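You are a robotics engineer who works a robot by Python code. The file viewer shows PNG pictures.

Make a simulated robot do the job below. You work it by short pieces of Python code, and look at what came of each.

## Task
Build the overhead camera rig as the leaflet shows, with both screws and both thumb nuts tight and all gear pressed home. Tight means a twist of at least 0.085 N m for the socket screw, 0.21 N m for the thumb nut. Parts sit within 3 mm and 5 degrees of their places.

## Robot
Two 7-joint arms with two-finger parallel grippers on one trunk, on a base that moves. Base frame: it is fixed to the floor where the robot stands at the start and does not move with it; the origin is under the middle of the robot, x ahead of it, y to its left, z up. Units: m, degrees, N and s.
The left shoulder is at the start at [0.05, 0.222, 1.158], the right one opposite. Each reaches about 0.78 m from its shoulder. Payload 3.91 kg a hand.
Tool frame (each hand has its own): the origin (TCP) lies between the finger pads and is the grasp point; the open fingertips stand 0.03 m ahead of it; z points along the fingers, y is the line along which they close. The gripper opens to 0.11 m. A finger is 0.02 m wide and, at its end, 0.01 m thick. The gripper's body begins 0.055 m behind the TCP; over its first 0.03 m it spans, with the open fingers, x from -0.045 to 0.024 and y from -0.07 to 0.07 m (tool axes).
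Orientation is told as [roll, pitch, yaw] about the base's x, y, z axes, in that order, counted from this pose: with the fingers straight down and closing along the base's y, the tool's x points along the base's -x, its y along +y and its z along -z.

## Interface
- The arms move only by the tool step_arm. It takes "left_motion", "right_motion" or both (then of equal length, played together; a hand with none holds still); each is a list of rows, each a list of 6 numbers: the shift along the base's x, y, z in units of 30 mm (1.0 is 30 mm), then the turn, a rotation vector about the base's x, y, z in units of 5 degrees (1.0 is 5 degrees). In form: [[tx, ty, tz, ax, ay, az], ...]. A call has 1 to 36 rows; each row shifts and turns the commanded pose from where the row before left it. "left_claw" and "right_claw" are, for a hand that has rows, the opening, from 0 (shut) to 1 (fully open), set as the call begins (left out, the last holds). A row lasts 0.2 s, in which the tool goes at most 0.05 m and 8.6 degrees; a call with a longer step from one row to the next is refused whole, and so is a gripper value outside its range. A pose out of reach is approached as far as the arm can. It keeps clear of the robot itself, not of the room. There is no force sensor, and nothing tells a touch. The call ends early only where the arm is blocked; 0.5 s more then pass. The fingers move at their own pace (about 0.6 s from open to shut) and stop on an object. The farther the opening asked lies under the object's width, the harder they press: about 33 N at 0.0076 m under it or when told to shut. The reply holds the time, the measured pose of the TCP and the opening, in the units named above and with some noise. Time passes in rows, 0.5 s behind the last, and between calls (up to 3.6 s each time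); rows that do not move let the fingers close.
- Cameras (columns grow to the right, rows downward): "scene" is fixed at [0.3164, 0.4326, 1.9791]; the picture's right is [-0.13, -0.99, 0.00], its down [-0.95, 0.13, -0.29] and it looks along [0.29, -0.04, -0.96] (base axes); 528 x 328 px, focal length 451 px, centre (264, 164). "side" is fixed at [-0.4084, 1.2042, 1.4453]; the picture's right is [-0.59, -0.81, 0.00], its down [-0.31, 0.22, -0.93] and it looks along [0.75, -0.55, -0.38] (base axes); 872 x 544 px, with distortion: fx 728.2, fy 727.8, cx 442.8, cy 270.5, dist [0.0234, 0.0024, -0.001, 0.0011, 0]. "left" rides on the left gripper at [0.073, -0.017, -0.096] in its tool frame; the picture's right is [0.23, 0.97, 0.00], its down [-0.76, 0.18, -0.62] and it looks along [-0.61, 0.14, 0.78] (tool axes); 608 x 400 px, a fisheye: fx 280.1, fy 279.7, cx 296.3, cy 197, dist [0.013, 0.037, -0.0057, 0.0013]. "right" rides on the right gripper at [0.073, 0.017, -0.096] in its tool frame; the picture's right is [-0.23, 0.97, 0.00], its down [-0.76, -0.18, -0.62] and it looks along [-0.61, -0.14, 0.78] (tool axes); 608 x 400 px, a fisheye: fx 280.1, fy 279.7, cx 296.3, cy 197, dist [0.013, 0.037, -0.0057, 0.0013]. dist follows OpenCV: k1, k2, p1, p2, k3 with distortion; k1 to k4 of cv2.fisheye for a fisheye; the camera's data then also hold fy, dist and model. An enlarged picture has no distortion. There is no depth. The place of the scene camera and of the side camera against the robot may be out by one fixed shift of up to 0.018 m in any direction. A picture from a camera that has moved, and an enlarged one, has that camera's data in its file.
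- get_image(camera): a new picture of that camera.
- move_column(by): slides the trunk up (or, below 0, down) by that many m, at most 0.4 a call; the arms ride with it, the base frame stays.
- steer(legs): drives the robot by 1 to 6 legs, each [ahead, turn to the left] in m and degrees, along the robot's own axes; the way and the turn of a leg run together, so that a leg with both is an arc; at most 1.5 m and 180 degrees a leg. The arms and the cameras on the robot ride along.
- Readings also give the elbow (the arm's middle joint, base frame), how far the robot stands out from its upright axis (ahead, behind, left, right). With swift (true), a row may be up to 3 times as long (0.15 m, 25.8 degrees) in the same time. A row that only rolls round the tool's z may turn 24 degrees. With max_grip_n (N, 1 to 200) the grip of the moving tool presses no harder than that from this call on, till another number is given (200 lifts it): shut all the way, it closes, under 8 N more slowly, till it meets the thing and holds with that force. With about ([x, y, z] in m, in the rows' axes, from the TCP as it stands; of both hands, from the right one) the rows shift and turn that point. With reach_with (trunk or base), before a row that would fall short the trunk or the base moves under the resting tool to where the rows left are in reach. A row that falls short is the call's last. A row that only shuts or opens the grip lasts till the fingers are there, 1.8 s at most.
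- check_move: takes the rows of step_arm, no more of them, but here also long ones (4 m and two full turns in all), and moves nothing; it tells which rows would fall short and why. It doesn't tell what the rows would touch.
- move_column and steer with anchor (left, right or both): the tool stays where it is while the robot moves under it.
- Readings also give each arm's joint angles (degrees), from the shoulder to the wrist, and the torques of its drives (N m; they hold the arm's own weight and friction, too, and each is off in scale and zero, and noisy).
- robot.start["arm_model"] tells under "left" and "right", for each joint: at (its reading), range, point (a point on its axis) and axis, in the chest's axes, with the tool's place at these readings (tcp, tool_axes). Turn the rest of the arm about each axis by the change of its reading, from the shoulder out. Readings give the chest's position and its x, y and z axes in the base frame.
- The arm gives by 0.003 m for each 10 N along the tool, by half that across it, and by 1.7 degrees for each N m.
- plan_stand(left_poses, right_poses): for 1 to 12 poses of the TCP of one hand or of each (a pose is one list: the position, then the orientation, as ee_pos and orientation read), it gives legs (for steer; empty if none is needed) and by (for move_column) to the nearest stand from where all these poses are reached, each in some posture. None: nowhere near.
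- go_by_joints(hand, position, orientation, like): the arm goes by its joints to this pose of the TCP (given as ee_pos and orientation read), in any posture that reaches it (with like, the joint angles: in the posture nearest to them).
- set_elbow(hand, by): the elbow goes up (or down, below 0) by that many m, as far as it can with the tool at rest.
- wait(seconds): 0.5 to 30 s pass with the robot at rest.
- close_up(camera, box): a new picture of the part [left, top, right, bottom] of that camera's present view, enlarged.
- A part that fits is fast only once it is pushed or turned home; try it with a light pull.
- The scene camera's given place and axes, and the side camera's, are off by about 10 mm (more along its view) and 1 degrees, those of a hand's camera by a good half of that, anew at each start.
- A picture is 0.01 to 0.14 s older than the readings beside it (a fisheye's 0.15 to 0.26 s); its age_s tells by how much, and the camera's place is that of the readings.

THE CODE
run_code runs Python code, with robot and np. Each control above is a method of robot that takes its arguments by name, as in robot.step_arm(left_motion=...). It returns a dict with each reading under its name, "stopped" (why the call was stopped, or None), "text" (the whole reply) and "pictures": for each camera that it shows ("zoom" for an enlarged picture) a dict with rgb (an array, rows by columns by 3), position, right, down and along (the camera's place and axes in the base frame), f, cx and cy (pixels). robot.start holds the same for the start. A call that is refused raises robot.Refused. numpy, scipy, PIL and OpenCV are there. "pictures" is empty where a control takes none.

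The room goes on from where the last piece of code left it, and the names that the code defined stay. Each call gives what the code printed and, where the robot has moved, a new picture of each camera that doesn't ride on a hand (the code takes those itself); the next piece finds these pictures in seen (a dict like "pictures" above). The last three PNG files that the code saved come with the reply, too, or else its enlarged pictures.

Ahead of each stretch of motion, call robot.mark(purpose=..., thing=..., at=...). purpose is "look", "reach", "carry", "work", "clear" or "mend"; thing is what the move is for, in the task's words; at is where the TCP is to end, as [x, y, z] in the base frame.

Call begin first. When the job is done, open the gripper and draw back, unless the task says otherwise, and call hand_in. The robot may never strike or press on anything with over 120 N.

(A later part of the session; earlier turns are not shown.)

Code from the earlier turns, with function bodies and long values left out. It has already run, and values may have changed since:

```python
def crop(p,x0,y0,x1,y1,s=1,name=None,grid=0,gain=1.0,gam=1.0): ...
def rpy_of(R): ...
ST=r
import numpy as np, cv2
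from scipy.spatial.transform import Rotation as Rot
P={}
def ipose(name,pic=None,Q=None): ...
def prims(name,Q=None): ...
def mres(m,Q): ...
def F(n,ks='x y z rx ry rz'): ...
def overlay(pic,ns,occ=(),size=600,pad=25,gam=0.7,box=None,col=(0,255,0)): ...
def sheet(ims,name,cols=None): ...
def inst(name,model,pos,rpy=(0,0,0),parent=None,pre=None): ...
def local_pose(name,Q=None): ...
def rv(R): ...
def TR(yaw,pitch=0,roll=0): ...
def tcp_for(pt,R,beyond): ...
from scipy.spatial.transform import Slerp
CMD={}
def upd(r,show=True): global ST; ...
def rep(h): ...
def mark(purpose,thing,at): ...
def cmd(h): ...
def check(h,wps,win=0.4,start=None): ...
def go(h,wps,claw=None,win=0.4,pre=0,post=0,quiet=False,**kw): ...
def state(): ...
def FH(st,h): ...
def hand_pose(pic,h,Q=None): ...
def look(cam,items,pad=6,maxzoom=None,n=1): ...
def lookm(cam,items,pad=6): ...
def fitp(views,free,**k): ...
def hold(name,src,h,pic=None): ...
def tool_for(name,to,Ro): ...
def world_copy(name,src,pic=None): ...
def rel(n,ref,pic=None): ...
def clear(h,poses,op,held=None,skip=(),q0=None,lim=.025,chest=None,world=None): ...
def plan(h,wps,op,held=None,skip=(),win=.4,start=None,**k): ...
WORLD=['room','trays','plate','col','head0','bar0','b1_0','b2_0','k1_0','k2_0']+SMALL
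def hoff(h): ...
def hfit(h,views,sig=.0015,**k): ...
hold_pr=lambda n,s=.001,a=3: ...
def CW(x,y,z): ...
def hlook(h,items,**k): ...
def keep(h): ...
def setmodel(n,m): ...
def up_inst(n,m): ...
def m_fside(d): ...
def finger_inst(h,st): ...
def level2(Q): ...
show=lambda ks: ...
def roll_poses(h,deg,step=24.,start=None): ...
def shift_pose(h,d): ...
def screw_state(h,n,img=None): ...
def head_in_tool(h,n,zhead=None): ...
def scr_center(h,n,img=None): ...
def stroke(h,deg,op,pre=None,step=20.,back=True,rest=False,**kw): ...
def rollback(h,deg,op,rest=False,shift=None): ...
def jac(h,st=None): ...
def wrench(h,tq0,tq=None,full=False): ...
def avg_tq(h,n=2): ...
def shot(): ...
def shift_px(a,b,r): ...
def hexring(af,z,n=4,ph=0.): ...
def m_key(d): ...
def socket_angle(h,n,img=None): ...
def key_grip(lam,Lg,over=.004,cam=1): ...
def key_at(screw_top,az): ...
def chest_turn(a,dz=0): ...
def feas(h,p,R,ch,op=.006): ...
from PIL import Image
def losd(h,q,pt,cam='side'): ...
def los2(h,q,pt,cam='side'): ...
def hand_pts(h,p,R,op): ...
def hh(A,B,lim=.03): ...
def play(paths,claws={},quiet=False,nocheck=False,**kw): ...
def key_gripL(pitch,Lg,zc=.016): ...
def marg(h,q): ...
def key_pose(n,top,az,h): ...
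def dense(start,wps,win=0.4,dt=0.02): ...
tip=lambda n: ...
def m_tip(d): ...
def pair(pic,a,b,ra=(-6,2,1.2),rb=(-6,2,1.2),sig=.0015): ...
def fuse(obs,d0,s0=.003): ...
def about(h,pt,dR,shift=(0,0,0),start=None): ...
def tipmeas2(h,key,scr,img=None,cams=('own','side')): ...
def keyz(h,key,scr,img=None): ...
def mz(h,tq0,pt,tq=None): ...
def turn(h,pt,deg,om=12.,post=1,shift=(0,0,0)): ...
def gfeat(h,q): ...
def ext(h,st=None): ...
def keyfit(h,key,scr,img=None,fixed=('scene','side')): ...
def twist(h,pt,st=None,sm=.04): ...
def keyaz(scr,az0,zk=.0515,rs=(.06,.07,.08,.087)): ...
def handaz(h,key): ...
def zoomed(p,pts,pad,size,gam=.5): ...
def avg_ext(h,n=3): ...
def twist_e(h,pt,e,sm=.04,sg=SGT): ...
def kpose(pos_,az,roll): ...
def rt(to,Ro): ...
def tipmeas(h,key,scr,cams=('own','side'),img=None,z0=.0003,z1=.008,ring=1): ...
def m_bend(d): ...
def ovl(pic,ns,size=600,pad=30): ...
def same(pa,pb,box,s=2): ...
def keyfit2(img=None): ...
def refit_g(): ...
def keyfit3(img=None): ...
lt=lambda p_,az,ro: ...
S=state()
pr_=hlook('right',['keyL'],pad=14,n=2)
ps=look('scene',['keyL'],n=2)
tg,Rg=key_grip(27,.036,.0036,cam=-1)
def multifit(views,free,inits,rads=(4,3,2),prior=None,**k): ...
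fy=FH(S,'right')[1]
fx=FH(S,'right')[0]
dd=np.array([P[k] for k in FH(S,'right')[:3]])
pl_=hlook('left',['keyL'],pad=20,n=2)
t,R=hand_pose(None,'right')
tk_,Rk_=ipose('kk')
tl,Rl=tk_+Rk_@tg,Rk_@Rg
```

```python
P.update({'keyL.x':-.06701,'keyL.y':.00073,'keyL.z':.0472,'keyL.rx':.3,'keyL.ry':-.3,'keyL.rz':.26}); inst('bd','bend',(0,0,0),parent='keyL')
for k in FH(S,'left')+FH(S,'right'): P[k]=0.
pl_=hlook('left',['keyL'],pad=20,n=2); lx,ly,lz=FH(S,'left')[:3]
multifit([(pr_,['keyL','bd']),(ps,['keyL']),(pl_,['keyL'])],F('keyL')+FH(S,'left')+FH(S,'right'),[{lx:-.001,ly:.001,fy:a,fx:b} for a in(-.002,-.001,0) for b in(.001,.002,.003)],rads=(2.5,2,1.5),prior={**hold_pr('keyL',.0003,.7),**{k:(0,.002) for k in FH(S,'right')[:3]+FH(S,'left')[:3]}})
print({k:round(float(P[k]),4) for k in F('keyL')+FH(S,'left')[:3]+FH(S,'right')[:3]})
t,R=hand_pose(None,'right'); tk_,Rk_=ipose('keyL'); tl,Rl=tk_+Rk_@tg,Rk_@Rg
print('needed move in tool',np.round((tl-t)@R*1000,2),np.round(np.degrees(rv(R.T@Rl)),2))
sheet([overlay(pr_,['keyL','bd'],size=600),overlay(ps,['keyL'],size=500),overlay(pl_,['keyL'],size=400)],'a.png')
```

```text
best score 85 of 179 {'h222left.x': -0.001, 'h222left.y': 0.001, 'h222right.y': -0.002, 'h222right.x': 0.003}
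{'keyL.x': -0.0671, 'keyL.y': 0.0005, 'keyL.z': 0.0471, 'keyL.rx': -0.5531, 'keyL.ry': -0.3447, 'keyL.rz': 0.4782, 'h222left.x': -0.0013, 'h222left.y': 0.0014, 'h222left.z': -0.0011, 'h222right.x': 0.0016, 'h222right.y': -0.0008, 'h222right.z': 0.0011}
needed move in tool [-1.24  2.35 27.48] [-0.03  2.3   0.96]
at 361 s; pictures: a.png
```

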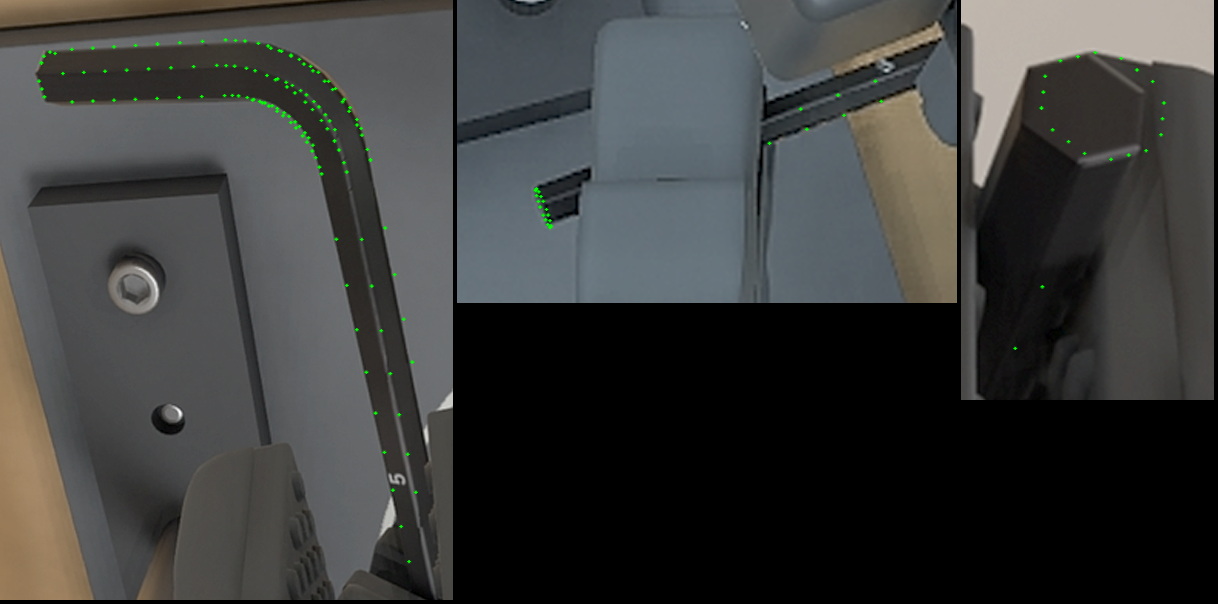

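```python
tc,Rc=cmd('right'); mark('reach','hex key',tl); prevL=keep('left'); prevR=keep('right')
t1=tc+R@np.array([-1.,2.45,27.0])*1e-3; R1=Rc@Rot.from_rotvec(np.radians([0,1.8,1.0])).as_matrix()
go('right',[(t1-R[:,2]*.012,R1,.06),(t1,R1,.05)],post=1)
S=state(); inst('keyR','key',-Rg.T@tg,parent='right',pre=Rg.T); inst('bd','bend',(0,0,0),parent='keyR')
pr_=hlook('right',['keyR'],pad=14,n=2)
multifit([(pr_,['keyR','bd'])],F('keyR'),[{'keyR.x':a,'keyR.y':b} for a in(-.0015,0,.0015) for b in(-.0015,0,.0015)],rads=(2.5,2,1.5),prior=hold_pr('keyR',.001,1))
print('key grip point in tool',np.round((local_pose('keyR')[0]+local_pose('keyR')[1]@[.036,0,0])*1000,2),[round(float(P[k]),1) for k in F('keyR')[3:]])
t,R=hand_pose(None,'right'); p2=look('right',[t+R@[0,0,.026]],pad=40,n=2)
sheet([overlay(pr_,['keyR','bd'],size=600),crop(p2,0,0,p2['rgb'].shape[1],p2['rgb'].shape[0],1,gam=.6)['rgb']],'a.png')
```

```text
t=362.5 right [0.6355, 0.2705, 0.9798] [-6.5, 1.4, 103.4] op=0.0118 q=[80.6, 31.3, -72.7, 96.7, 77.0, -100.7, -34.6] tq=[12.55, 0.93, 5.58, 0.58, -0.17, 0.05, -0.01] chest=[0.149, 0.3369, 1.1425]
   meas-cmd mm [ 0.56  0.5  -0.05] deg [ 0.05  0.37 -0.02]
best score 72 of 137 {'keyR.x': 0, 'keyR.y': -0.0015}
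key grip point in tool [ 0.31 -0.65 26.45] [0.9, -0.4, 0.2]
at 363 s; pictures: scene, side, a.png
```

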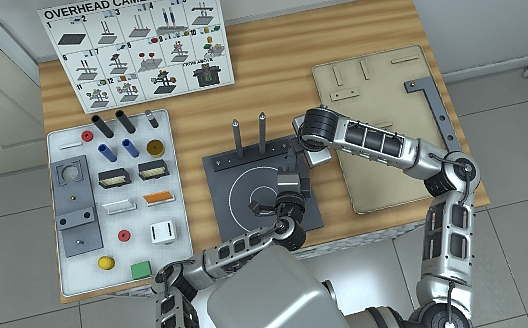

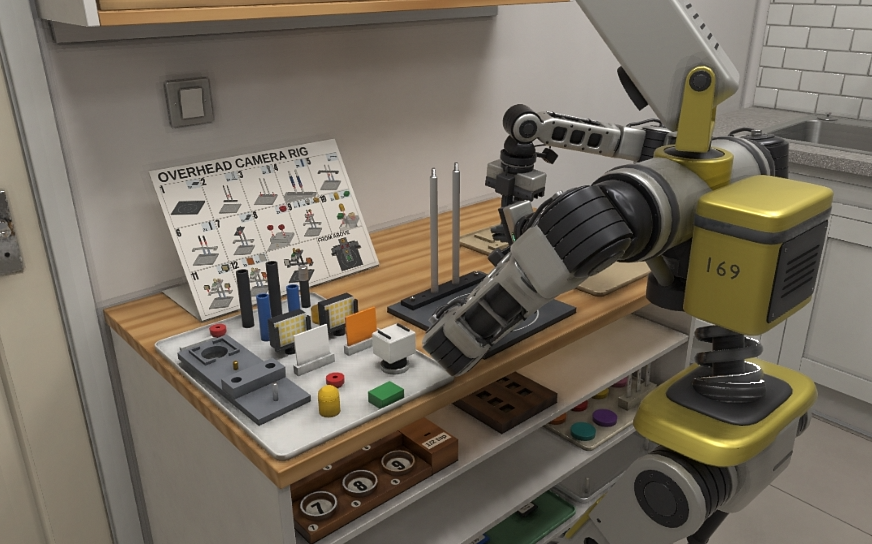

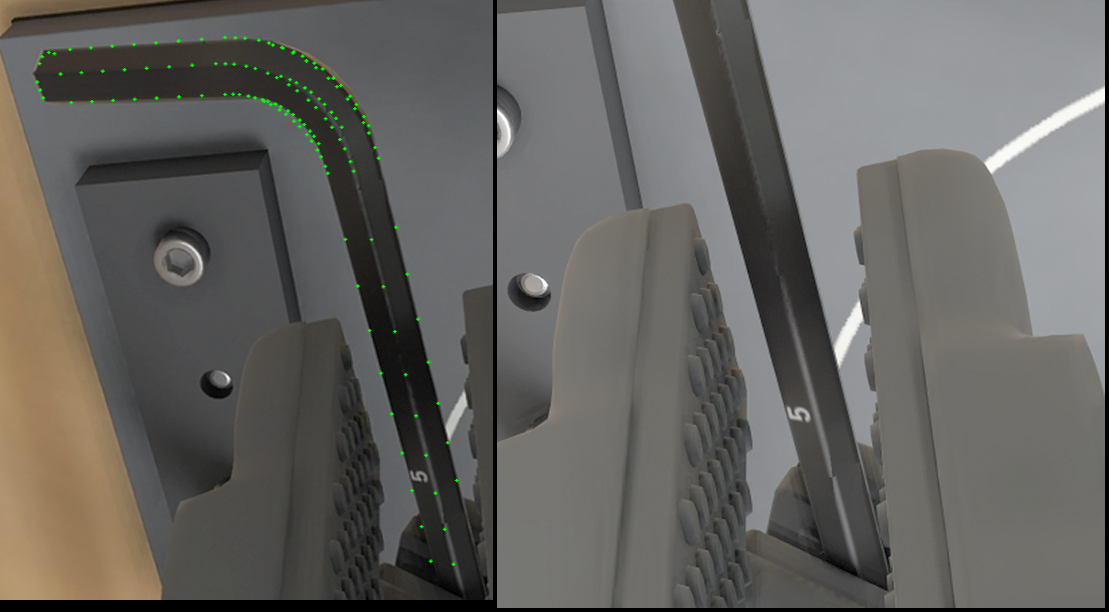

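```python
tc,Rc=cmd('right'); t1=tc+Rc@np.array([0,-.0008,.0007])
play({'right':[(t1,Rc)]*3},{'right':0.})
S=state(); pr_=hlook('right',['keyR'],pad=14,n=2); P['keyR.y']+=.001; P['keyR.z']-=.0007
multifit([(pr_,['keyR','bd'])],F('keyR'),[{'keyR.x':a,'keyR.y':b} for a in(-.001,0,.001) for b in(-.001,0,.001)],rads=(2.5,2,1.5),prior=hold_pr('keyR',.0007,1))
print('key grip point in tool',np.round((local_pose('keyR')[0]+local_pose('keyR')[1]@[.036,0,0])*1000,2),[round(float(P[k]),1) for k in F('keyR')[3:]])
# right hand: back to the risers
tk0,Rk0=ipose('key0'); tp,Rp=tool_for('keyR',tk0,Rk0); print(tp,rpy_of(Rp))
tc,Rc=cmd('right'); d0=np.array([.0015,0,0])
wR=[(tc+[.02,-.05,0],Rc,.15),(tp+[-.015,0,.04]-d0,Rp,.2),(tp+[0,0,.006]-d0,Rp,.07)]
plan('right',wR+[(tp,Rp,.02)],.0045,held='keyR')
# left hand: to the first blue tube
for n in('b2_0','b1_0'):
    for yaw in(-15,-5,5,15):
        R=TR(yaw,40); g=tcp_for(ipose(n)[0]+[0,0,.0725],R,.018); print(n,yaw,end=' '); clear('left',[(g,R)]*3,.032,skip=(n,),q0=[60,55,-65,100,55,-60,30])
sheet([overlay(pr_,['keyR','bd'],size=500)],'a.png')
```

```text
t=363.2 right [0.6369, 0.2719, 0.9789] [-6.6, 1.4, 103.3] op=0.0043 q=[80.6, 31.1, -72.7, 96.6, 76.8, -100.6, -34.6] tq=[12.15, 0.2, 5.28, 0.93, 0.14, 0.17, -0.01] chest=[0.149, 0.3369, 1.1425]
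   meas-cmd mm [ 1.11  1.71 -0.35] deg [ 0.07  0.27 -0.12]
best score 66 of 130 {'keyR.x': 0, 'keyR.y': 0.001}
key grip point in tool [ 0.61 -0.13 25.72] [1.4, -1.3, 1.0]
[0.8692 0.0828 0.8551] [-26.9554   1.0762  96.8986]
15 rows; ik err 0.0000; q min [  72.   26.  -73.   32.   66. -100.  -85.] max [ 80.  41. -70.  97.  77. -56. -36.] end [ 72.  26. -70.  32.  68. -56. -85.] elbow [0.5   0.039 1.066]
   near: held-trays -0.3@14, finger-trays -0.2@14, finger-room 5.6@14, held-room 12.9@14
b2_0 -15 3 rows; ik err 0.0000; q min [ 62.  53. -64.  80.  72. -50.   2.] max [ 62.  53. -64.  80.  72. -50.   2.] end [ 62.  53. -64.  80.  72. -50.   2.] elbow [0.32  0.809 1.059]
   near: finger-b1_0 13.2@0, cam-white0 23.5@0
b2_0 -5 3 rows; ik err 0.0000; q min [ 61.  53. -64.  84.  60. -53.  20.] max [ 61.  53. -64.  84.  60. -53.  20.] end [ 61.  53. -64.  84.  60. -53.  20.] elbow [0.322 0.807 1.056]
   near: finger-b1_0 16.0@0
b2_0 5 3 rows; ik err 0.0000; q min [ 61.  51. -64.  87.  50. -58.  36.] max [ 61.  51. -64.  87.  50. -58.  36.] end [ 61.  51. -64.  87.  50. -58.  36.] elbow [0.328 0.802 1.052]
   near: finger-b1_0 18.5@0, cam-orange0 23.5@0
b2_0 15 3 rows; ik err 0.0000; q min [ 61.  48. -64.  87.  42. -64.  49.] max [ 61.  48. -64.  87.  42. -64.  49.] end [ 61.  48. -64.  87.  42. -64.  49.] elbow [0.338 0.793 1.048]
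   near: finger-b1_0 20.9@0, cam-orange0 23.7@0
b1_0 -15 3 rows; ik err 0.0000; q min [ 61.  56. -62.  73.  81. -50. -11.] max [ 61.  56. -62.  73.  81. -50. -11.] end [ 61.  56. -62.  73.  81. -50. -11.] elbow [0.307 0.818 1.065]
   near: finger-b2_0 18.7@0, cam-white0 24.5@0
b1_0 -5 3 rows; ik err 0.0000; q min [ 61.  57. -63.  78.  69. -49.   8.] max [ 61.  57. -63.  78.  69. -49.   8.] end [ 61.  57. -63.  78.  69. -49.   8.] elbow [0.305 0.819 1.064]
   near: finger-b2_0 21.0@0, cam-white0 23.5@0
b1_0 5 3 rows; ik err 0.0000; q min [ 60.  56. -63.  82.  57. -53.  26.] max [ 60.  56. -63.  82.  57. -53.  26.] end [ 60.  56. -63.  82.  57. -53.  26.] elbow [0.309 0.816 1.061]
   near: finger-b2_0 18.8@0, cam-white0 23.4@0
b1_0 15 3 rows; ik err 0.0000; q min [ 60.  54. -63.  83.  48. -58.  41.] max [ 60.  54. -63.  83.  48. -58.  41.] end [ 60.  54. -63.  83.  48. -58.  41.] elbow [0.317 0.81  1.056]
   near: finger-b2_0 16.4@0, cam-white0 23.7@0
at 363 s; pictures: scene, side, a.png
```

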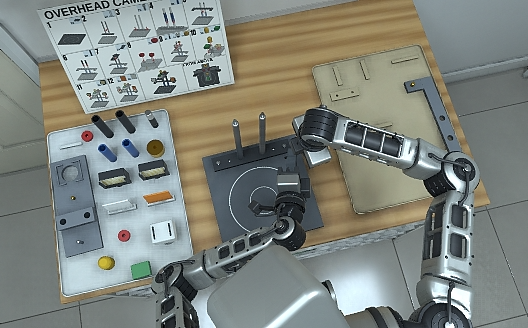

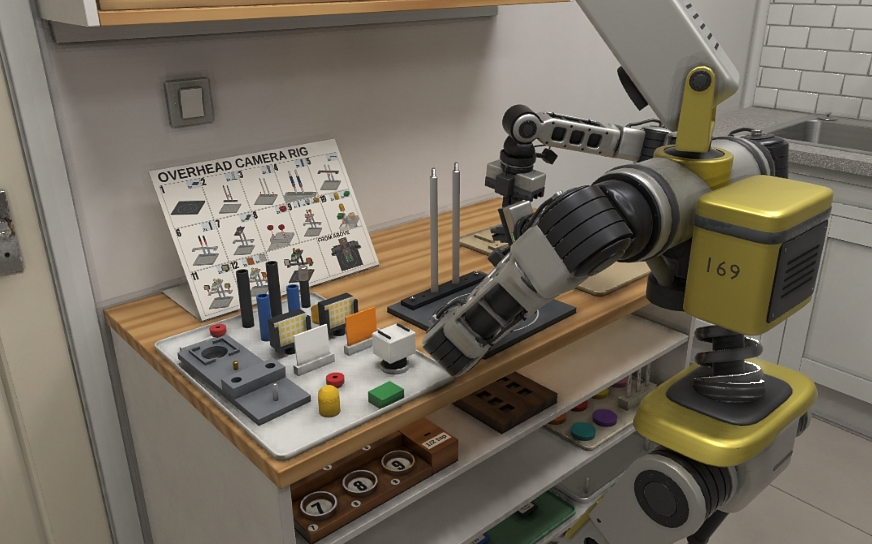

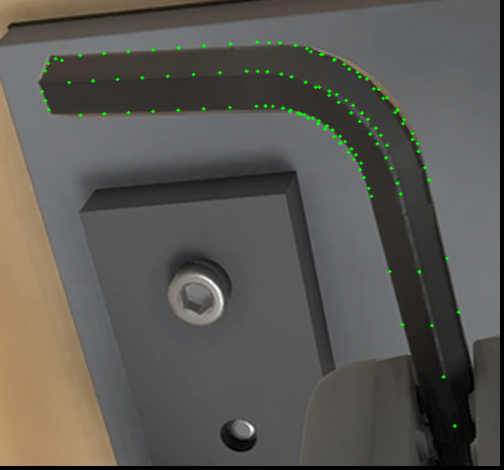

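```python
rodL,rodR=CW(0,.03,0),CW(0,-.03,0); print(rodL,rodR,CW(0,.03,.264))
for nm,rod in(('R',rodR),('L',rodL)):
  for yaw in(-25,-12,0):
    for dz in(0,.09):
        R=TR(yaw,40); ch=chest_turn(0,dz)
        ps_=[(tcp_for(rod+[0,0,z],R,.018),R) for z in[.375]*4+list(np.linspace(.375,.083,16))]
        print(nm,yaw,dz,end=' '); clear('left',ps_,.022,q0=[80,30,-65,90,55,-90,30],chest=ch)
Image.new('RGB',(8,8)).save('a.png')
```

```text
[0.6784 0.4312 0.8306] [0.6871 0.3718 0.8306] [0.6793 0.4313 1.0946]
R -25 0 20 rows; ik err 0.0000; q min [ 64.  10. -71.  81.  41. -95.  33.] max [ 97.  20. -54.  98.  66. -70.  41.] end [ 64.  20. -71.  96.  41. -70.  41.] elbow [0.424 0.675 1.025]
   near: body-col -5.9@15, finger-col 3.1@12, box-col 4.9@19
R -25 0.09 20 rows; ik err 0.0000; q min [ 56.  15. -76.  89.  33. -89.  37.] max [ 86.  20. -59.  98.  60. -59.  41.] end [ 56.  19. -76.  89.  33. -59.  41.] elbow [0.405 0.668 1.077]
   near: body-col -5.9@15, finger-col 3.1@12, box-col 4.9@19
R -12 0 20 rows; ik err 0.0000; q min [  67.    7.  -75.   81.   35. -100.   45.] max [ 99.  16. -57.  97.  60. -77.  58.] end [ 67.  16. -75.  96.  35. -77.  58.] elbow [0.434 0.658 1.033]
   near: body-col 0.2@19, finger-col 3.2@12, box-col 4.9@19
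R -12 0.09 20 rows; ik err 0.0000; q min [ 59.  11. -80.  89.  26. -95.  51.] max [ 87.  16. -61.  97.  54. -67.  59.] end [ 59.  15. -80.  89.  26. -67.  59.] elbow [0.416 0.652 1.083]
   near: body-col 0.2@19, finger-col 3.2@12, box-col 4.9@19
R 0 0 20 rows; ik err 0.0000; q min [  69.    3.  -79.   78.   32. -105.   56.] max [100.  12. -59.  95.  55. -84.  71.] end [ 69.  12. -79.  93.  32. -84.  71.] elbow [0.444 0.637 1.042]
   near: finger-col 3.4@12, box-col 5.0@19, body-col 12.3@19
R 0 0.09 20 rows; ik err 0.0000; q min [  61.    7.  -84.   86.   23. -101.   62.] max [ 89.  12. -63.  95.  49. -74.  73.] end [ 61.  11. -84.  86.  23. -74.  73.] elbow [0.427 0.631 1.09 ]
   near: finger-col 3.4@12, box-col 5.0@19, body-col 12.3@19
L -25 0 20 rows; ik err 0.0000; q min [ 61.  20. -67.  88.  44. -96.  30.] max [ 95.  30. -52. 104.  70. -69.  36.] end [ 61.  30. -67. 103.  44. -69.  36.] elbow [0.395 0.721 1.02 ]
   near: finger-col 3.1@12, box-col 4.9@19, body-col 20.8@19
L -25 0.09 20 rows; ik err 0.0000; q min [ 53.  25. -72.  96.  36. -89.  33.] max [ 84.  30. -56. 104.  64. -58.  36.] end [ 53.  29. -72.  96.  36. -58.  36.] elbow [0.377 0.713 1.075]
   near: finger-col 3.1@12, box-col 4.9@19, body-col 20.8@19
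L -12 0 20 rows; ik err 0.0000; q min [  64.   17.  -71.   88.   37. -101.   43.] max [ 97.  27. -54. 105.  63. -76.  53.] end [ 64.  27. -71. 103.  37. -76.  53.] elbow [0.408 0.707 1.027]
   near: finger-col 3.2@12, box-col 4.9@19, body-col 20.9@19
L -12 0.09 20 rows; ik err 0.0000; q min [ 55.  21. -76.  96.  27. -95.  48.] max [ 86.  27. -59. 105.  57. -65.  55.] end [ 55.  26. -76.  96.  27. -65.  55.] elbow [0.39  0.7   1.079]
   near: finger-col 3.2@12, box-col 4.9@19, body-col 20.9@19
L 0 0 20 rows; ik err 0.0000; q min [  66.   13.  -75.   87.   33. -107.   54.] max [ 98.  23. -56. 103.  58. -83.  67.] end [ 66.  23. -75. 102.  33. -83.  67.] elbow [0.421 0.689 1.034]
   near: finger-col 3.4@12, box-col 5.0@19, body-col 20.9@19
L 0 0.09 20 rows; ik err 0.0000; q min [  58.   17.  -80.   95.   23. -102.   59.] max [ 87.  23. -61. 103.  52. -73.  70.] end [ 58.  22. -80.  95.  23. -73.  70.] elbow [0.404 0.683 1.085]
   near: finger-col 3.4@12, box-col 5.0@19, body-col 20.9@19
at 363 s; pictures: a.png
```

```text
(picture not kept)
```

```python
PT=43.
def tube_grip(n,H,yaw): R=TR(yaw,PT); return tcp_for(ipose(n)[0]+[0,0,H-.0125],R,.018),R
g,Rgp=tube_grip('b2_0',.085,2); pre=g-Rgp[:,2]*.035+[0,0,.01]
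tL,RL=cmd('left'); back=(tL-RL[:,2]*.03,RL,.1)
Rm=Slerp([0,1],Rot.from_matrix([RL,Rgp]))([.5]).as_matrix()[0]
wL=[(np.array([.60,.50,1.03]),Rm,.2,41),(pre+[-.02,-.02,.05],Rgp,.2,41),(pre,Rgp,.1)]
plan('left',[back]+wL,.034)
pL=dense(back[:2],wL); pR=dense(cmd('right'),wR)
print(len(pL),len(pR))
Image.new('RGB',(8,8)).save('a.png')
```

```text
18 rows; ik err 0.0000; q min [ 31.   8. -70.  96. -19. -97. -19.] max [ 40.  21.  -1. 132.  23. -77.   3.] end [ 33.  21.  -1.  96.  23. -85.  -1.] elbow [0.328 0.686 0.919]
   near: finger-b2_0 18.5@17
16 13
at 363 s; pictures: a.png
```

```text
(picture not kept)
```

```python
mark('clear','hex key',back[0]); go('left',[back],claw=.02,pre=1,quiet=True)
mark('carry','hex key',tp)
pL=dense(cmd('left'),wL); pR=dense(cmd('right'),wR)
play({'left':pL+pL[-1:],'right':pR},{'left':.036}); print(ST['left_elbow'])
S=state(); pr_=hlook('right',['keyR','key0'],pad=20,n=2); ps=look('scene',['keyR','key0'],n=2)
print(rel('keyR','key0'))
sheet([overlay(pr_,['keyR','key0'],size=600),overlay(ps,['keyR'],size=500)],'a.png')
```

```text
t=368.4 left [0.6948, 0.7104, 0.9437] [0.0, -43.0, 1.7] op=0.0359 q=[33.1, 21.7, -1.7, 95.9, 24.4, -84.8, -0.1] tq=[11.23, 3.6, 2.28, 4.82, 0.16, 0.69, -0.1] chest=[0.1491, 0.3369, 1.1423]
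   meas-cmd mm [0.49 1.39 0.03] deg [-0.  -0.  -0.3]
t=368.4 right [0.8687, 0.0863, 0.8621] [-26.7, 1.2, 97.1] op=0.0043 q=[73.0, 25.8, -69.2, 32.8, 67.0, -57.8, -84.4] tq=[16.32, 2.04, 2.98, 1.9, -0.02, 0.36, -0.03] chest=[0.1491, 0.3369, 1.1423]
   meas-cmd mm [1.03 3.52 0.99] deg [-0.15  0.24  0.2 ]
[0.3269, 0.6911, 0.9186]
(array([ 3.6369, -6.4883, -0.268 ]), array([ 0.3469, -0.1845,  0.1011]))
at 368 s; pictures: scene, side, a.png
```

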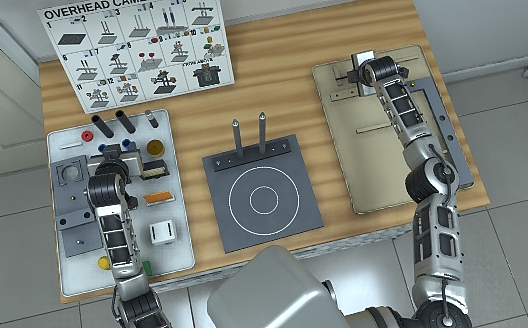

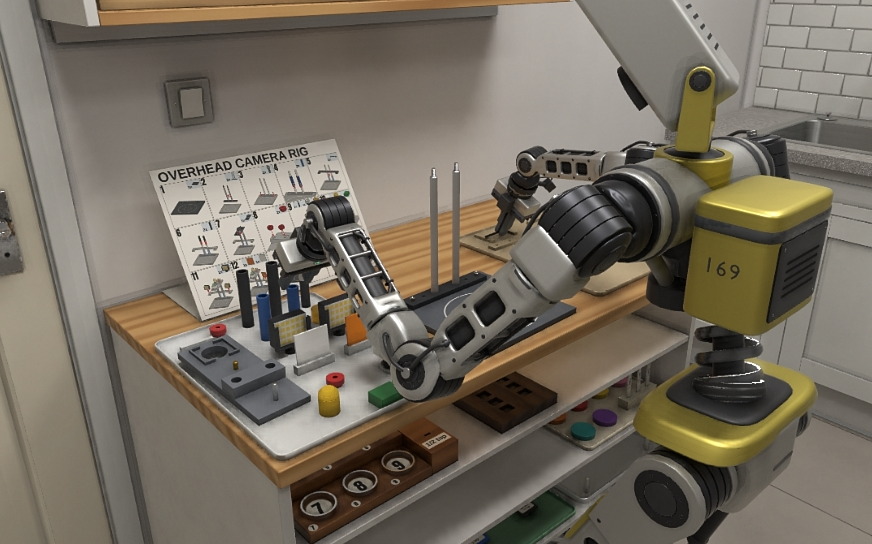

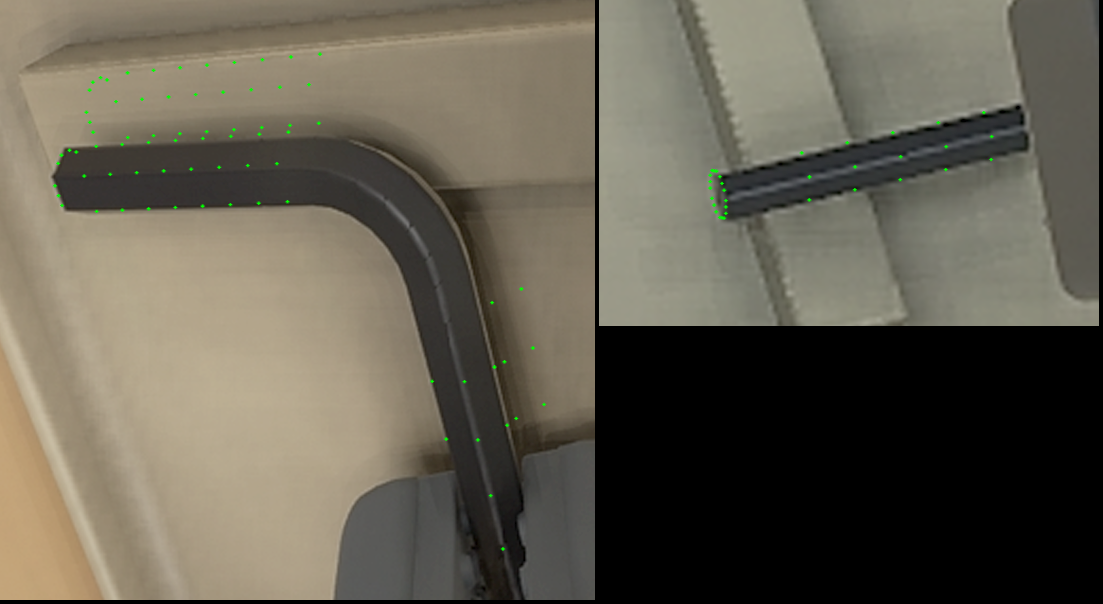

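```python
tc,Rc=cmd('right')
go('right',[(tc+np.array([0,-.0026,-.003]),Rc,.02),(tc+np.array([0,-.0026,-.0062]),Rc,.012)],post=1)
S=state(); pr_=hlook('right',['keyR','key0'],pad=25,n=2); ps=look('scene',['keyR','key0'],n=2)
print(rel('keyR','key0'),np.round(ext('right'),2))
sheet([overlay(pr_,['keyR'],size=600,pad=60),overlay(ps,['key0'],size=500)],'a.png')
```

```text
t=369.8 right [0.8686, 0.0826, 0.8571] [-26.8, 0.9, 97.1] op=0.0043 q=[72.5, 25.6, -68.7, 31.6, 67.5, -56.9, -85.6] tq=[13.79, 2.1, 2.41, 0.67, -0.3, 0.08, -0.14] chest=[0.1488, 0.3371, 1.1424]
   meas-cmd mm [0.93 2.42 2.19] deg [0.16 0.18 0.2 ]
(array([ 0.2133, -1.5328,  0.6042]), array([ 0.1351, -0.2159, -0.2251])) [-2.13  0.65 -0.78 -0.91 -0.28 -0.21 -0.14]
at 370 s; pictures: scene, side, a.png
```

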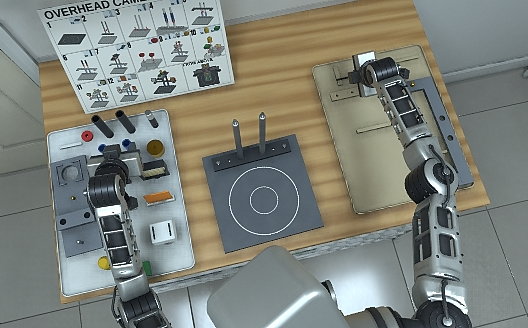

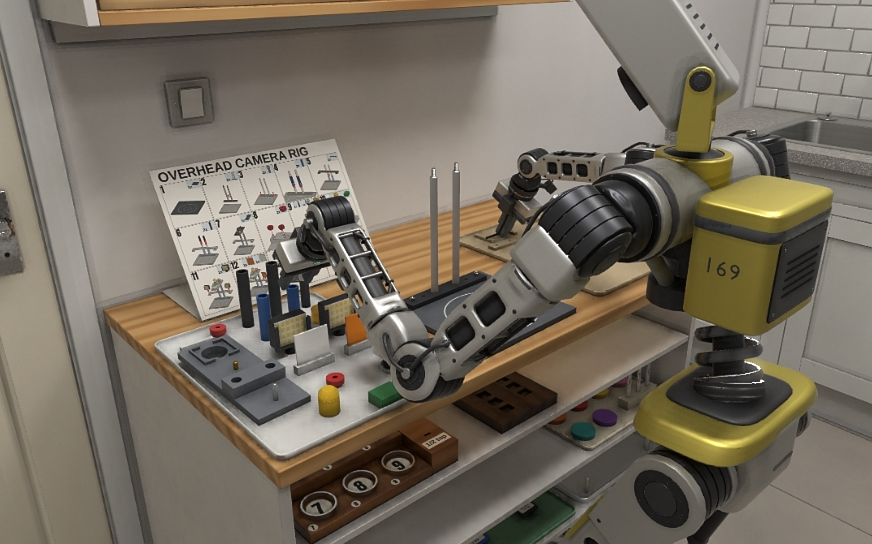

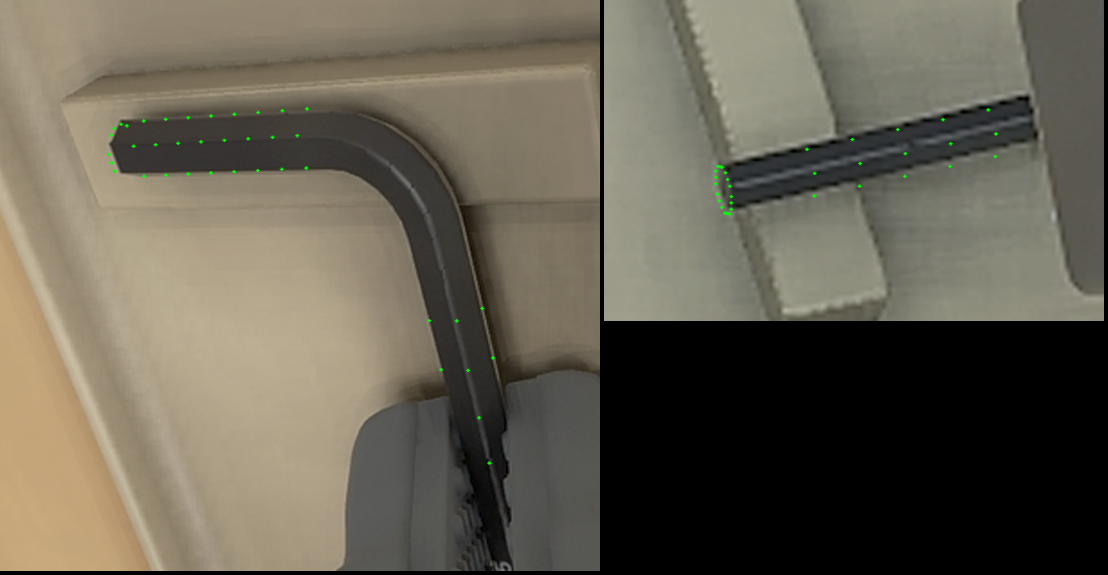

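```python
print({k:round(float(v),4) for k,v in P.items() if k.startswith('bar:')})
print({k:round(float(v),4) for k,v in P.items() if k.startswith('head:')})
print([tuple(round(float(v),4) if isinstance(v,float) else v for v in q) for q in prims('b2_0')],[tuple(round(float(v),4) if isinstance(v,float) else v for v in q) for q in prims('k2_0')])
ps=look('scene',['bar0'],pad=12,n=2); sheet([overlay(ps,['bar0'],size=800,pad=40)],'a.png')
```

```text
{'bar:w': 0.016, 'bar:l': 0.16, 'bar:T': 0.012, 'bar:s': 0.03, 'bar:hr': 0.0081, 'bar:ti': 0.1285, 'bar:tx': -0.0619, 'bar:px': -0.046, 'bar:py': 0.144, 'bar:pr': 0.0048, 'bar:ph': 0.012}
{'head:x0': -0.165, 'head:x1': 0.085, 'head:W': 0.0459, 'head:T': 0.012, 'head:bx': 0.0179, 'head:H': 0.032, 'head:s': 0.03, 'head:hr': 0.0079, 'head:lx': -0.125, 'head:lr': 0.0215, 'head:mx': -0.056, 'head:mr': 0.0039, 'head:mh': 0.012, 'head:wx': 0.06, 'head:wr': 0.004, 'head:wh': 0.029, 'head:by': 0.0318, 'head:bt': 0.003, 'head:bl': 0.0276, 'head:bi': 0.012, 'head:bh': 0.006}
[('cyl', 0, 0, 0.0109, 0, 0.085, 'tbs'), ('circ', 0, 0, 0.085, 0.0079)] [('cyl', 0, 0, 0.0109, 0, 0.11, 'tbs'), ('circ', 0, 0, 0.11, 0.0079)]
at 370 s; pictures: a.png
```

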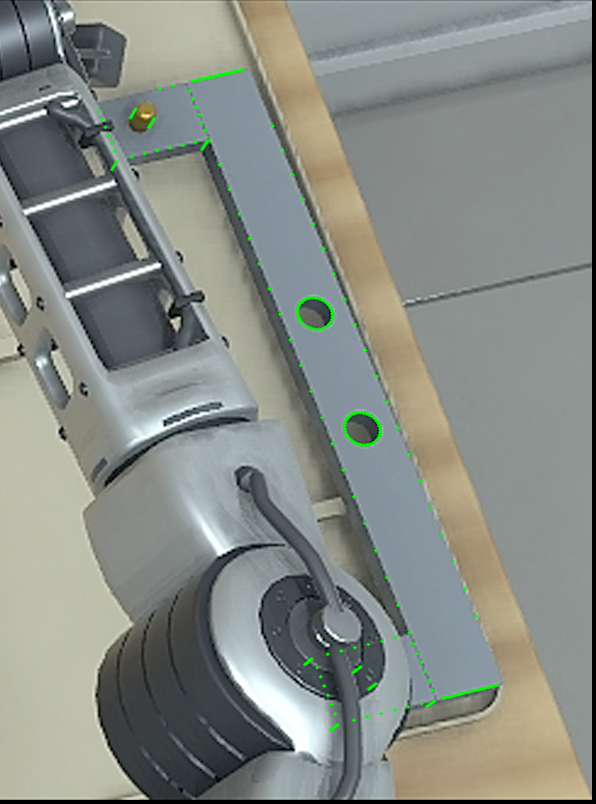

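```python
WORLD.append('key0') if 'key0' not in WORLD else None
tb,Rb=ipose('bar0'); Rgb=Rb@TR(90,PT); gb=tcp_for(tb+Rb@[0,-.030,.0065],Rgb,.017); preB=gb+[-.012,0,.06]
tc,Rc=cmd('right'); wR=[(tc-Rc[:,2]*.025,Rc,.06),(tc+[-.07,-.05,.06],Slerp([0,1],Rot.from_matrix([Rc,Rgb]))([.25]).as_matrix()[0],.2,41),(preB,Rgb,.2,41)]
print(np.round(rpy_of(Rgb),1),gb); plan('right',wR[1:]+[(gb,Rgb,.1)],.045,start=wR[0][:2])
mark('clear','hex key',preB)
go('right',wR[:1],claw=.009,pre=1,quiet=True)
go('right',wR[1:],claw=.046,post=1)
world_copy('key1','key0'); ps=look('scene',['key1'],n=3); fitp([(ps,['key1'])],F('key1','x y rx'),rads=(-6,3,2))
print(rel('key1','key0')); sheet([overlay(ps,['key1'],size=600,pad=50)],'a.png')
```

```text
[ -0.2 -40.9   6.6] [ 0.6519 -0.1343  0.8486]
17 rows; ik err 0.0000; q min [ 39.  34. -69.  48.  66. -63. -76.] max [ 72.  96. -59.  99.  85. -21.   9.] end [ 39.  90. -67.  92.  82. -21.   9.] elbow [ 0.276 -0.171  1.131]
   near: finger-trays -2.0@16, finger-room 2.7@16, finger-bar0 6.1@14, cam-bar0 9.7@16
t=374.8 right [0.6407, -0.1327, 0.9084] [-0.1, -40.9, 6.8] op=0.0454 q=[43.1, 96.9, -65.0, 99.8, 86.1, -27.1, 7.6] tq=[4.83, 8.8, 5.84, -0.64, 0.08, 0.57, -0.06] chest=[0.1484, 0.3362, 1.1417]
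   meas-cmd mm [ 0.77  1.61 -0.19] deg [ 0.07 -0.03  0.26]
key1.x=886.09(0.14) key1.y=46.81(0.10) key1.rx=-0.59(0.29)
   scene/key1 n=88/93 mad=0.24
(array([-0.703 ,  0.0161, -0.9264]), array([ 0.0669, -0.0135,  0.5835]))
at 375 s; pictures: scene, side, a.png
```

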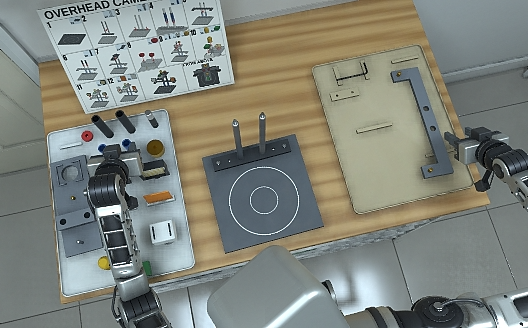

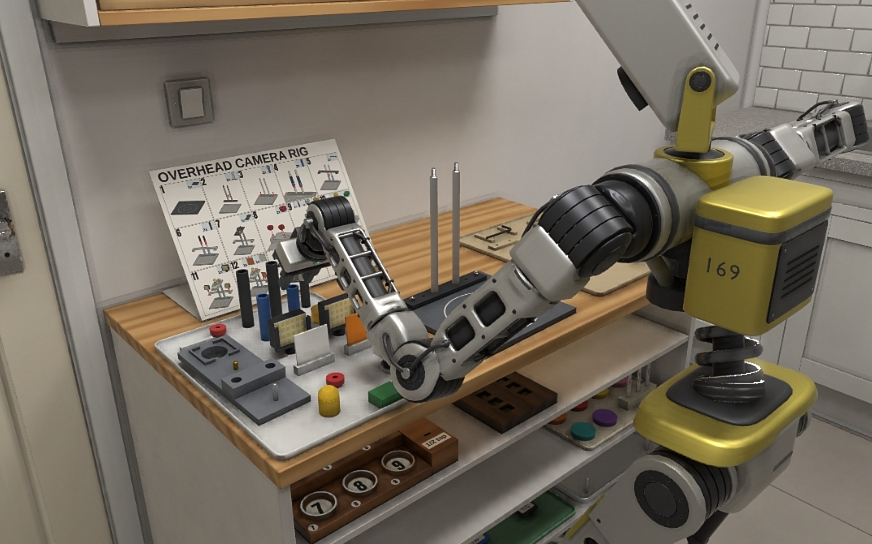

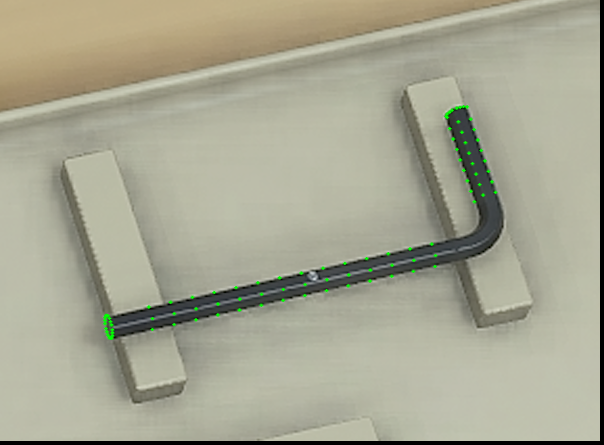

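```python
S=state(); old={k:P[k] for k in F('plate')+F('col')}
ps=lookm('scene',['plate']); pd_=lookm('side',['col'])
fitp([(ps,['plate','col']),(pd_,['col'])],F('plate','x y rz')+F('col','x y rx ry rz'),rads=(3,2),occ=('sL','sR'))
print({k:round(float((P[k]-old[k])*(1000 if len(k.split('.')[1])==1 else 1)),2) for k in old if P[k]!=old[k]})
g,Rgp=tube_grip('b2_0',.085,2); R=TR(2,PT); rodR=CW(0,-.03,0)
w=[(g,Rgp,.06),(g+[0,0,.10],Rgp,.15),(tcp_for(rodR+[-.03,.1,.36],R,.018),R,.2),(tcp_for(rodR+[0,0,.35],R,.018),R,.15),(tcp_for(rodR+[0,0,.083],R,.018),R,.15)]
plan('left',w,.022,skip=('b2_0',)); check('left',w)
sheet([overlay(pd_,['col'],size=700)],'a.png')
```

```text
plate.x=584.09(0.04) plate.y=386.97(0.04) plate.rz=8.05(0.03) col.x=683.15(0.05) col.y=401.45(0.05) col.rx=-0.21(0.02) col.ry=1.23(0.04) col.rz=0.35(0.05)
   scene/plate n=281/281 mad=0.11 scene/col n=147/181 mad=0.19 side/col n=206/227 mad=0.23
{'plate.x': -0.03, 'plate.y': 0.02, 'plate.rz': -0.03, 'col.x': 0.39, 'col.y': -0.07, 'col.rx': 0.02, 'col.ry': -0.19, 'col.rz': -0.04}
30 rows; ik err 0.0059; q min [  33.    2.  -71.   86.   18. -114.   -1.] max [ 90.  21.  -2. 104.  46. -79.  67.] end [ 62.  10. -71.  94.  22. -88.  67.] elbow [0.431 0.625 1.006]
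   near: finger-col 3.4@23, box-col 8.8@29, body-col 17.6@29, cam-orange0 24.8@3
30 rows; every row is in reach
    0 [ 33.  21.  -2.  96.  24. -84.   0.] err 0.0000 elbow [0.327 0.689 0.92 ]
    6 [ 41.  21.  -3.  91.  24. -87.  -0.] err 0.0000 elbow [0.357 0.689 0.944]
    12 [  60.   12.  -18.  104.   21. -114.   21.] err 0.0042 elbow [0.429 0.646 1.014]
    18 [  90.    4.  -51.   88.   43. -111.   55.] err 0.0000 elbow [0.468 0.604 1.154]
    24 [  73.    7.  -63.   96.   32. -100.   63.] err 0.0000 elbow [0.456 0.614 1.063]
    29 [ 62.  10. -71.  94.  22. -88.  67.] err 0.0000 elbow [0.431 0.625 1.006]
at 375 s; pictures: scene, side, a.png
```

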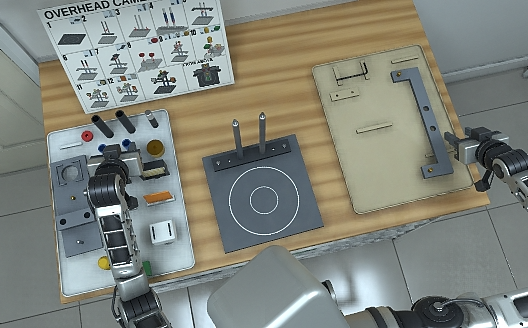

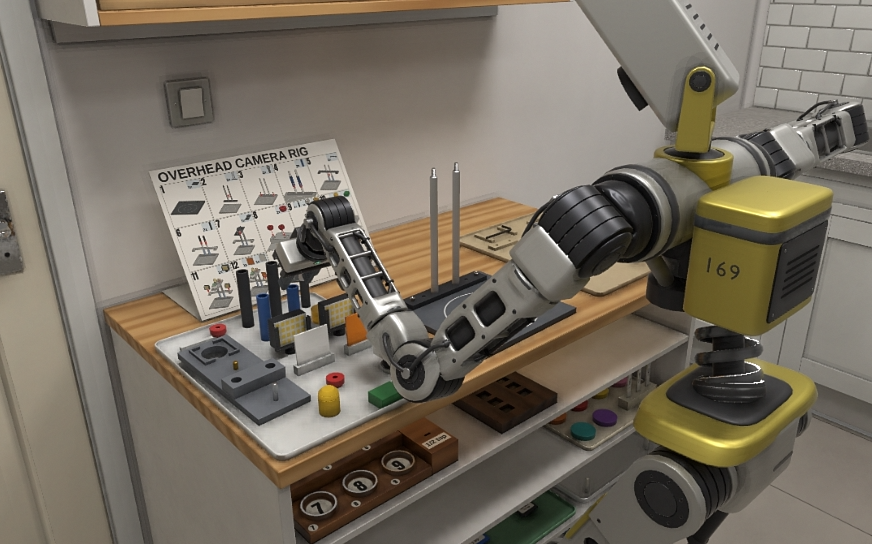

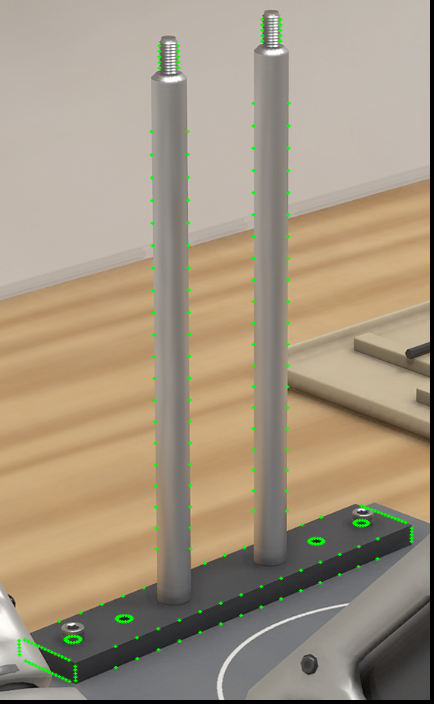

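```python
def approach(h,n,g,Rg_,extra=(),v=.06,claw=None,back=0.):
    S=state(); p=hlook(h,[n],pad=12,n=2); views=[(p,[n]+list(extra))]
    hfit(h,views,rads=(-7,3,2),occ=[w for w in WORLD if w not in('room','trays')],verbose=False)
    t,R=hand_pose(None,h); tc,Rc=cmd(h); im=overlay(p,[n]+list(extra),size=500)
    return (tc+(g-Rg_[:,2]*back-t),Rg_@R.T@Rc,v),im
def in_tool(h,n,loc):
    t,R=hand_pose(None,h); to,Ro=ipose(n); return (to+Ro@np.array(loc)-t)@R*1000
w,im=approach('left','b2_0',g,Rgp)
plan('left',[w],.034); mark('reach','blue tube',g)
tc,Rc=cmd('left'); go('left',[(w[0]-Rgp[:,2]*.02,w[1],.08),w],post=1)
w2,im2=approach('left','b2_0',g,Rgp); print('grip point in tool',np.round(in_tool('left','b2_0',[0,0,.0725]),2))
pd_=look('side',['b2_0'],pad=10)
sheet([im,im2,overlay(pd_,['b2_0'],size=500,pad=60)],'a.png')
```

```text
hand-cmd [-0.52  1.91  0.19]
6 rows; ik err 0.0000; q min [ 33.  20.  -4.  88.  22. -84.  -1.] max [ 34.  21.  -2.  96.  24. -77.   0.] end [ 34.  20.  -4.  88.  22. -77.  -1.] elbow [0.332 0.68  0.919]
   near: finger-b2_0 4.2@5, cam-orange0 16.8@5, finger-b1_0 18.6@5
t=376.4 left [0.7181, 0.7091, 0.9102] [0.2, -42.8, 2.2] op=0.0359 q=[33.7, 19.8, -3.7, 87.9, 22.2, -77.7, -1.0] tq=[11.92, 2.77, 1.81, 4.8, 0.12, 0.73, -0.07] chest=[0.1484, 0.3362, 1.1417]
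   meas-cmd mm [-0.58  1.17  2.32] deg [ 0.19 -0.06  0.08]
hand-cmd [-1.32  1.67  0.34]
grip point in tool [-0.53  0.12 18.65]
at 376 s; pictures: scene, side, a.png
```

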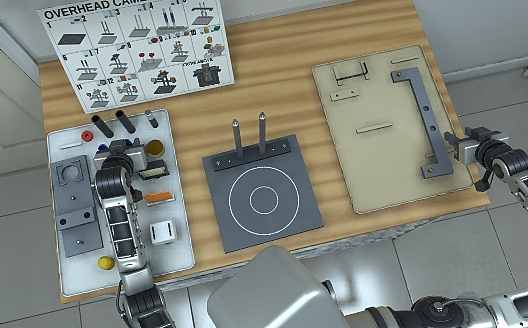

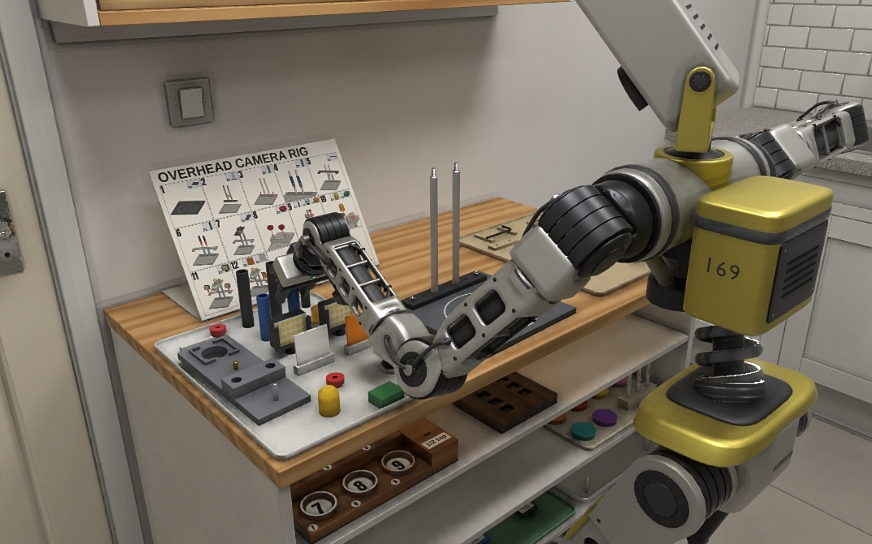

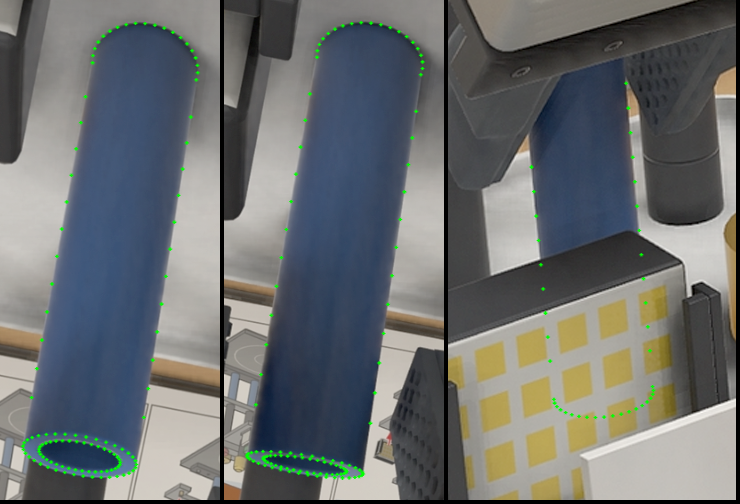

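```python
def grab(h,name,src,pre=2,**kw):
    hold(name,src,h); c=local_pose(name)[0].copy()
    go(h,[],claw=0.,pre=pre,quiet=True,**kw); print('opening',ST[h+'_opening'])
    if src in WORLD: WORLD.remove(src)
grab('left','b2','b2_0')
mark('carry','blue tube',tcp_for(rodR+[0,0,.083],TR(2,PT),.018))
def column(by):
    z0=ST['chest position'][2]; r=robot.move_column(by=by); upd(r); dz=ST['chest position'][2]-z0; print('dz',dz,[l for l in r['text'].split('\n') if 'travel' in l or 'short' in l])
    for h in CMD: CMD[h]=(CMD[h][0]+[0,0,by],CMD[h][1])
    rep('left'); rep('right')
column(.09)
S=state(); p=hlook('left',['b2'],pad=12,n=2); pd_=look('side',['b2'],n=2)
fitp([(p,['b2']),(pd_,['b2'])],F('b2','x y z rx ry')+FH(S,'left'),rads=(-6,3,2),prior=hold_pr('b2',.001,2))
print(np.round(ipose('b2')[1][:,2],4))
sheet([overlay(p,['b2'],size=500),overlay(pd_,['b2'],size=500,pad=60)],'a.png')
```

```text
opening 0.0208
dz 0.0887 ['trunk travel left (down, up): [-0.474, 0.009]']
t=378.9 left [0.719, 0.7075, 0.9974] [0.2, -42.7, 2.2] op=0.0208 q=[33.7, 19.5, -3.5, 87.8, 22.0, -77.7, -1.2] tq=[13.12, 2.82, 2.02, 5.58, 0.1, 0.61, -0.01] chest=[0.149, 0.3358, 1.2304]
   meas-cmd mm [ 0.32 -0.43 -0.48] deg [0.19 0.04 0.08]
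t=378.9 right [0.6407, -0.1336, 0.9985] [-0.2, -40.9, 6.8] op=0.0454 q=[45.9, 96.8, -67.3, 99.9, 85.9, -27.7, 7.4] tq=[5.58, 9.27, 6.16, -0.24, 0.07, 0.45, -0.04] chest=[0.149, 0.3358, 1.2304]
   meas-cmd mm [ 0.77  0.71 -0.09] deg [-0.01 -0.03  0.19]
b2.x=49.04(0.09) b2.y=0.00(0.07) b2.z=71.54(0.14) b2.rx=0.05(0.12) b2.ry=0.20(0.17) h232left.x=-0.35(0.59) h232left.y=0.63(0.29) h232left.z=-1.12(0.28) h232left.rx=0.04(0.09) h232left.ry=0.01(0.10) h232left.rz=0.00(0.10)
   left/b2 n=90/90 mad=0.21 side/b2 n=43/43 mad=0.20
[ 0.0062 -0.0009  1.    ]
at 379 s; pictures: scene, side, a.png
```

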